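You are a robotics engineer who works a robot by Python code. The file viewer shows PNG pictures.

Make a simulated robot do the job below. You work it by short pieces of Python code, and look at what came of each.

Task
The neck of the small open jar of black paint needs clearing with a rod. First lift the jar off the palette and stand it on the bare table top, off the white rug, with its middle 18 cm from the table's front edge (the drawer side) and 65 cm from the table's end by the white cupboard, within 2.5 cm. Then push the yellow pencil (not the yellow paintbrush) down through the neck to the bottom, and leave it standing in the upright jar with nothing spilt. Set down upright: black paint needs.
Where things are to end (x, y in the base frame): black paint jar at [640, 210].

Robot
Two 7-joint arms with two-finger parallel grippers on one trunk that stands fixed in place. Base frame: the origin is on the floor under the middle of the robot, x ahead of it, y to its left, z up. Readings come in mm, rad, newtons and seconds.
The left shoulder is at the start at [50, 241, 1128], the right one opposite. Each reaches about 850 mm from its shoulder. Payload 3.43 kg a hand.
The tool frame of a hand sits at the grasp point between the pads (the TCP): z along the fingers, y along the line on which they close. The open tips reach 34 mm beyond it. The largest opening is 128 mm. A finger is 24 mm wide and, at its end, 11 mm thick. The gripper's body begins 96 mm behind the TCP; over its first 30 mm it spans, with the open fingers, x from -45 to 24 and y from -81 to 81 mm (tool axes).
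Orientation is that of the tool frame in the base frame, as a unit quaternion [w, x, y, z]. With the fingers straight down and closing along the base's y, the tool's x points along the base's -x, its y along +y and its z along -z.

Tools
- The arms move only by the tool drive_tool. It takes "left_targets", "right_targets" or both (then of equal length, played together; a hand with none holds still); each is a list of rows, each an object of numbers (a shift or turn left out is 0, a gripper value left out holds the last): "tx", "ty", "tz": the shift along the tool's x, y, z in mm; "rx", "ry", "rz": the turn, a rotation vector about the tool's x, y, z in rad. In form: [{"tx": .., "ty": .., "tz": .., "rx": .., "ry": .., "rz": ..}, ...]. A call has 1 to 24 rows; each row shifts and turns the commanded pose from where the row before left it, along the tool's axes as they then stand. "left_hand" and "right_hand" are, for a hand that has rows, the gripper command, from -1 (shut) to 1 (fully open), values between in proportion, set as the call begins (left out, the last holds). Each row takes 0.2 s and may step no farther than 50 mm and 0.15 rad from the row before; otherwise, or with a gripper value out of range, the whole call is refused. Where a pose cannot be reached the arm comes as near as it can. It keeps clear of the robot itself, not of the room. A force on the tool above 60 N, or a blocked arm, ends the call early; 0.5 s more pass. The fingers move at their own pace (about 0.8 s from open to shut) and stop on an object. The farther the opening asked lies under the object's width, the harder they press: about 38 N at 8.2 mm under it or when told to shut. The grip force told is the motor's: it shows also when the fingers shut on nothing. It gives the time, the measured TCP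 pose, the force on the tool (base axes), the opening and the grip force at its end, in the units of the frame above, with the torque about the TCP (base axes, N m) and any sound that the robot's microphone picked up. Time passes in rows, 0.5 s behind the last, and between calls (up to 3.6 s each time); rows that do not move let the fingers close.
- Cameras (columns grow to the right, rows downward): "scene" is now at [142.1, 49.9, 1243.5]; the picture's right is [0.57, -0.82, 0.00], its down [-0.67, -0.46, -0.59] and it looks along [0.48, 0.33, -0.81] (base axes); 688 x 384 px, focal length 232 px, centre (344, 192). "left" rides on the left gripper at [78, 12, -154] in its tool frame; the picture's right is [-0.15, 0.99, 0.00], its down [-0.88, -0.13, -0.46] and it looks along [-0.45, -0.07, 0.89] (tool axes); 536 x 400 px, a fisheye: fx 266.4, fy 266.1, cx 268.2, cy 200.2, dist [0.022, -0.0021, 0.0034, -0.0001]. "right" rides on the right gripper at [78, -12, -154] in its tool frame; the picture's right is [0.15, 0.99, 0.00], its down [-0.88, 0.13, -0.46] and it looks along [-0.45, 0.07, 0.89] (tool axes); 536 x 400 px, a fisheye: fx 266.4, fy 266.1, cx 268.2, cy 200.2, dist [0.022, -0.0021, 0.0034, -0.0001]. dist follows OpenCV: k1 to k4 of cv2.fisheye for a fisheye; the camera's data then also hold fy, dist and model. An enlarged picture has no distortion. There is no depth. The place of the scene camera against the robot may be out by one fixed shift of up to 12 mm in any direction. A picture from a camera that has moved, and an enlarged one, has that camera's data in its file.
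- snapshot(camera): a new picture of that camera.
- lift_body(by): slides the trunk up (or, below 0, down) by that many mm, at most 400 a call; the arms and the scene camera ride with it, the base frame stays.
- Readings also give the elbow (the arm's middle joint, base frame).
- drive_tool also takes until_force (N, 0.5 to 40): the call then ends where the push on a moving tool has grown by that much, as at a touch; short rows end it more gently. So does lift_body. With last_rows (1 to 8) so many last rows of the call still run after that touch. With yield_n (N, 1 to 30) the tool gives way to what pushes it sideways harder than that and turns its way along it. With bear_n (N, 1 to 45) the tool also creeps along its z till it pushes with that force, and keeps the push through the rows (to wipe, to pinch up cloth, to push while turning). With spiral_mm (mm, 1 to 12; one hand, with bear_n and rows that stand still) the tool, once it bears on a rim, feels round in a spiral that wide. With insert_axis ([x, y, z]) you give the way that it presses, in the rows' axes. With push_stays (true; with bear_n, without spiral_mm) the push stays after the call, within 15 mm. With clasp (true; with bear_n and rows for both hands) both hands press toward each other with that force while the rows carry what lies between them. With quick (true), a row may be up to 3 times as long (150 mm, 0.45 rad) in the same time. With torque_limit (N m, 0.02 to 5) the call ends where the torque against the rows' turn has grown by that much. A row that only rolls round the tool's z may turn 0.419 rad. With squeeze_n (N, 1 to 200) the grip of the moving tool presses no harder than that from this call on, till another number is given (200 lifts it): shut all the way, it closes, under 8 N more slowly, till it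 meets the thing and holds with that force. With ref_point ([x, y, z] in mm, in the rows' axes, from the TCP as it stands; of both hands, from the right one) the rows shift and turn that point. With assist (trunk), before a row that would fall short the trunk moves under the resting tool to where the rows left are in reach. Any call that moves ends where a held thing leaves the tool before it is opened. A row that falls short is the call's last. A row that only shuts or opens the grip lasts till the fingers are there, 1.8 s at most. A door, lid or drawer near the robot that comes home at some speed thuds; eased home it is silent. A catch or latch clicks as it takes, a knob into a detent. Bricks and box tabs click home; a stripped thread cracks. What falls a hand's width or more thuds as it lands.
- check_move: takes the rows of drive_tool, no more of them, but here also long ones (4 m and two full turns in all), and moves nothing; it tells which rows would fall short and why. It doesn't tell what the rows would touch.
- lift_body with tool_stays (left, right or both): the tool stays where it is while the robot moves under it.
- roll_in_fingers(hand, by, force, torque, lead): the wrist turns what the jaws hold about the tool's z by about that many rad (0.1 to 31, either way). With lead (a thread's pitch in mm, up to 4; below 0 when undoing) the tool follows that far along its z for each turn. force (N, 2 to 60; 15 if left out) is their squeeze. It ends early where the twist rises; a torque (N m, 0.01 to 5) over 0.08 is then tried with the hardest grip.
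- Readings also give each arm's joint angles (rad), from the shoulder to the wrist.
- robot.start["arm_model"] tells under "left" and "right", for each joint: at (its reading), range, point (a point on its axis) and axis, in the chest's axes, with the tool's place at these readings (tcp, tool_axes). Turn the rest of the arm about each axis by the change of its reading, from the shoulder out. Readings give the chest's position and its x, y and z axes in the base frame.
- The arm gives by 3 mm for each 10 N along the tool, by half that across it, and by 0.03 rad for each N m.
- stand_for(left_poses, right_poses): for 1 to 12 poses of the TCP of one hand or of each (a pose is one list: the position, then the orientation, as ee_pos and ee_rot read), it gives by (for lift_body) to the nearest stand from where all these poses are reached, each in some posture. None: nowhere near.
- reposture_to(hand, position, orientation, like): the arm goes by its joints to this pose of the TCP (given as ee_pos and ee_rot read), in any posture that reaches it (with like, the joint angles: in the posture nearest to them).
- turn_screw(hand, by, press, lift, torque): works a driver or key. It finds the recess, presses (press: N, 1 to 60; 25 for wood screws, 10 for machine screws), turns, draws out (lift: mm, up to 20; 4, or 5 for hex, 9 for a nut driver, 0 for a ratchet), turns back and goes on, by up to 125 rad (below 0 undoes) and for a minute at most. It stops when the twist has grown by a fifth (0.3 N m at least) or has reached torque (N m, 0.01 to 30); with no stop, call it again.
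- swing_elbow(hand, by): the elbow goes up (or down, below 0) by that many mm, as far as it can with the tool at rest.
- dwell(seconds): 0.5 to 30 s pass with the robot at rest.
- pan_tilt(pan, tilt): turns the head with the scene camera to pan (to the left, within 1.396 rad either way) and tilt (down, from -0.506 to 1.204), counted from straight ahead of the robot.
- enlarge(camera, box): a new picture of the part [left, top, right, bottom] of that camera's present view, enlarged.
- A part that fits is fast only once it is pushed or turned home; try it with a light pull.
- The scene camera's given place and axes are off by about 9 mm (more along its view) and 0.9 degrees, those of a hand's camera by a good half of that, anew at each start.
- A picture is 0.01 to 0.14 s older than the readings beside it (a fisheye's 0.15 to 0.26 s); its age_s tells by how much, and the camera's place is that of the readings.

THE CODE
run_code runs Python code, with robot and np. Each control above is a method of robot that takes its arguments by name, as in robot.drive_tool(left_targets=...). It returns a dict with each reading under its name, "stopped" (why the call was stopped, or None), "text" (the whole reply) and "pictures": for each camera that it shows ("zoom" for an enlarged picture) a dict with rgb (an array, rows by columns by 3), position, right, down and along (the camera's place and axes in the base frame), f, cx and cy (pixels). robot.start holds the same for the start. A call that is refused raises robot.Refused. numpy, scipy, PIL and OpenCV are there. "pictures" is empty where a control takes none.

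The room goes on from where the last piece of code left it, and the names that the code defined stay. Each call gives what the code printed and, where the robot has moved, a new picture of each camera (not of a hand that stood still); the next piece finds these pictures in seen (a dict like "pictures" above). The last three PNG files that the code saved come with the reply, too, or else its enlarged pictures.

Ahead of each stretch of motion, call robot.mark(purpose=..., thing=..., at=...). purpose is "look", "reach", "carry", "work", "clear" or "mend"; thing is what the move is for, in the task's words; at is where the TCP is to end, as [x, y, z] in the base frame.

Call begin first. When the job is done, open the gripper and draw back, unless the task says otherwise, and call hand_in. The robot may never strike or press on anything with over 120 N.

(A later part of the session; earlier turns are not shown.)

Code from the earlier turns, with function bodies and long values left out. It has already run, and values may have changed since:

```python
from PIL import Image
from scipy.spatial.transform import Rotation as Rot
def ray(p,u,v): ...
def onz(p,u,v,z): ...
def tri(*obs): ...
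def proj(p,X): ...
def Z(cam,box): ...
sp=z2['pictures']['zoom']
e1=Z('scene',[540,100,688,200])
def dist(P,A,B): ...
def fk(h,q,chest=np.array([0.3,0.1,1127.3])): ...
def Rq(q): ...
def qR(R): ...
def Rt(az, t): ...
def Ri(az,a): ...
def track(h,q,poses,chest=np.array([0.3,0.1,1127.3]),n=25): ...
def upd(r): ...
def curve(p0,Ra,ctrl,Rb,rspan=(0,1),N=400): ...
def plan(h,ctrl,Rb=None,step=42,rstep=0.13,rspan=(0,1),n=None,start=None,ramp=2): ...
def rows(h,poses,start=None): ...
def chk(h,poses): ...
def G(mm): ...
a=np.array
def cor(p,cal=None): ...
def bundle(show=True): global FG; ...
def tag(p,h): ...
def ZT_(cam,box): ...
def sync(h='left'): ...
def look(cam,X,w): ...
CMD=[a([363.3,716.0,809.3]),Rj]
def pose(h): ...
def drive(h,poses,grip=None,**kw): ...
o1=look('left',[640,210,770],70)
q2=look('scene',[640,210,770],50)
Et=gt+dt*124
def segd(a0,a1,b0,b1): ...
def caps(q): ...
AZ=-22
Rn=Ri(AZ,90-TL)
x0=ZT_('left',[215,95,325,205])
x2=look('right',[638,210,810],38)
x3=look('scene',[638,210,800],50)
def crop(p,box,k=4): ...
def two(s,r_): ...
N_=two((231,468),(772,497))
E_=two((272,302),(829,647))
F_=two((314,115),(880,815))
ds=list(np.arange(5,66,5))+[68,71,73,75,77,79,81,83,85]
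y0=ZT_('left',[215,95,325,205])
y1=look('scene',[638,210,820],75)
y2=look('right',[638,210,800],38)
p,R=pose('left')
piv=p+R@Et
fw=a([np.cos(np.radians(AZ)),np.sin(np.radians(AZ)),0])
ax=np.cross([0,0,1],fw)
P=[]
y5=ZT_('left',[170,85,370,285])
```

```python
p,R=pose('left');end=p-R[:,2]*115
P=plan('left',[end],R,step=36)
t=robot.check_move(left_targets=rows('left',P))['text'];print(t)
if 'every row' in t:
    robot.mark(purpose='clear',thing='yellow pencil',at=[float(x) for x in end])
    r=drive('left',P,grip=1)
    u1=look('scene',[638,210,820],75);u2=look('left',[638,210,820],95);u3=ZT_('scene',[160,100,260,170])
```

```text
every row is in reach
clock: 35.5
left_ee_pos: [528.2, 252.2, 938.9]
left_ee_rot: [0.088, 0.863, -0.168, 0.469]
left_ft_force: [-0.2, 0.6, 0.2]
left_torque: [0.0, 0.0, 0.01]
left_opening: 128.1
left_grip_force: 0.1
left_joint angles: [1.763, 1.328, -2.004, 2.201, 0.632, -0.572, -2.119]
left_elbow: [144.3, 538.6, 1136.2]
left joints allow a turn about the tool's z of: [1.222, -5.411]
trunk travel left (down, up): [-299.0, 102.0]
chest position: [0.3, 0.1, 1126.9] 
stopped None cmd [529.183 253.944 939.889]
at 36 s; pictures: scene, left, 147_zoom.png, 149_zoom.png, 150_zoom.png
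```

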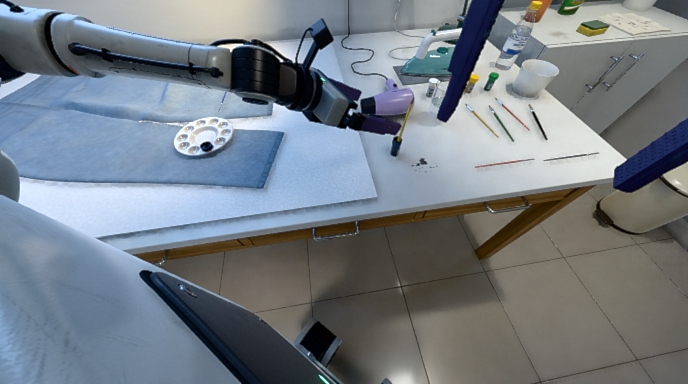

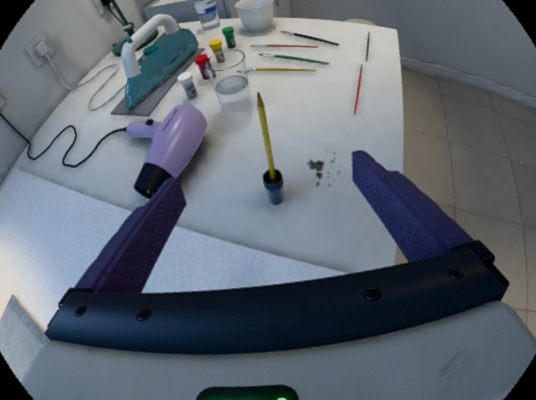

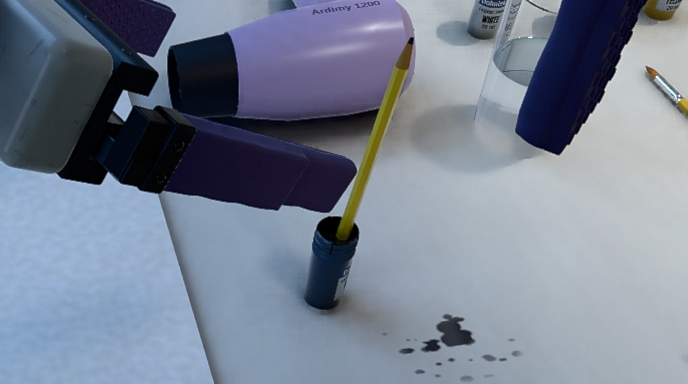

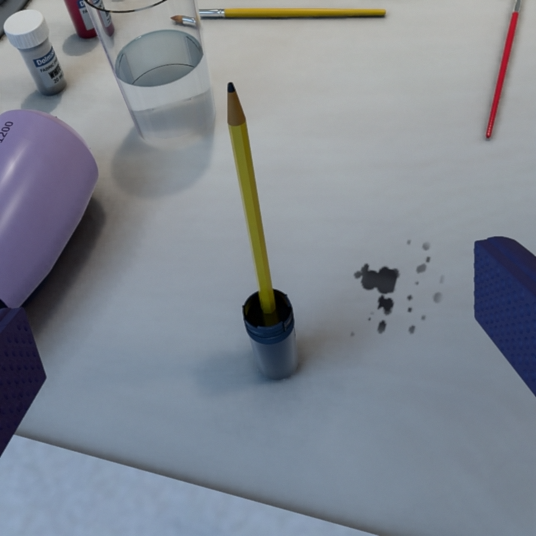

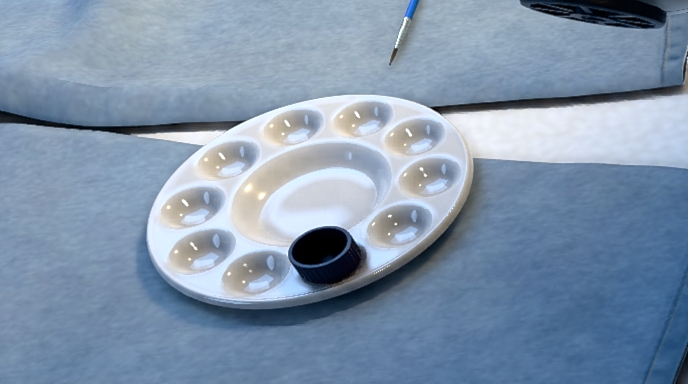

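```python
Nk=tri((cor(u1),337,231),(cor(u2),268,310));Tp=tri((cor(u1),411,39),(cor(u2),230,85),(cor(y5),222,75))
print('neck',Nk,'tip',Tp)
b=onz(cor(u2),277,362,736);print('base',b,'tip to base',np.linalg.norm(Tp[0]-b))
print('front',dist(b,onz(cor(sp),0,329,736),onz(cor(sp),660,233,736)),'end',dist(b,onz(cor(e1),187,0,736),onz(cor(e1),450,228,736)))
```

```text
neck (array([644.044, 211.035, 787.957]), [1.9, 1.9]) tip (array([660.871, 202.019, 913.561]), [3.3, 1.5, 1.9])
base [644.43  211.299 736.   ] tip to base 178.56195660874167
front (np.float64(189.59209758341902), np.float64(-45.3317487619073)) end (np.float64(-642.3047018785131), np.float64(-135.17103231493897))
at 36 s; pictures: none, as the robot has not moved
```

Request:
hand_in()

```text
Handed in.
```

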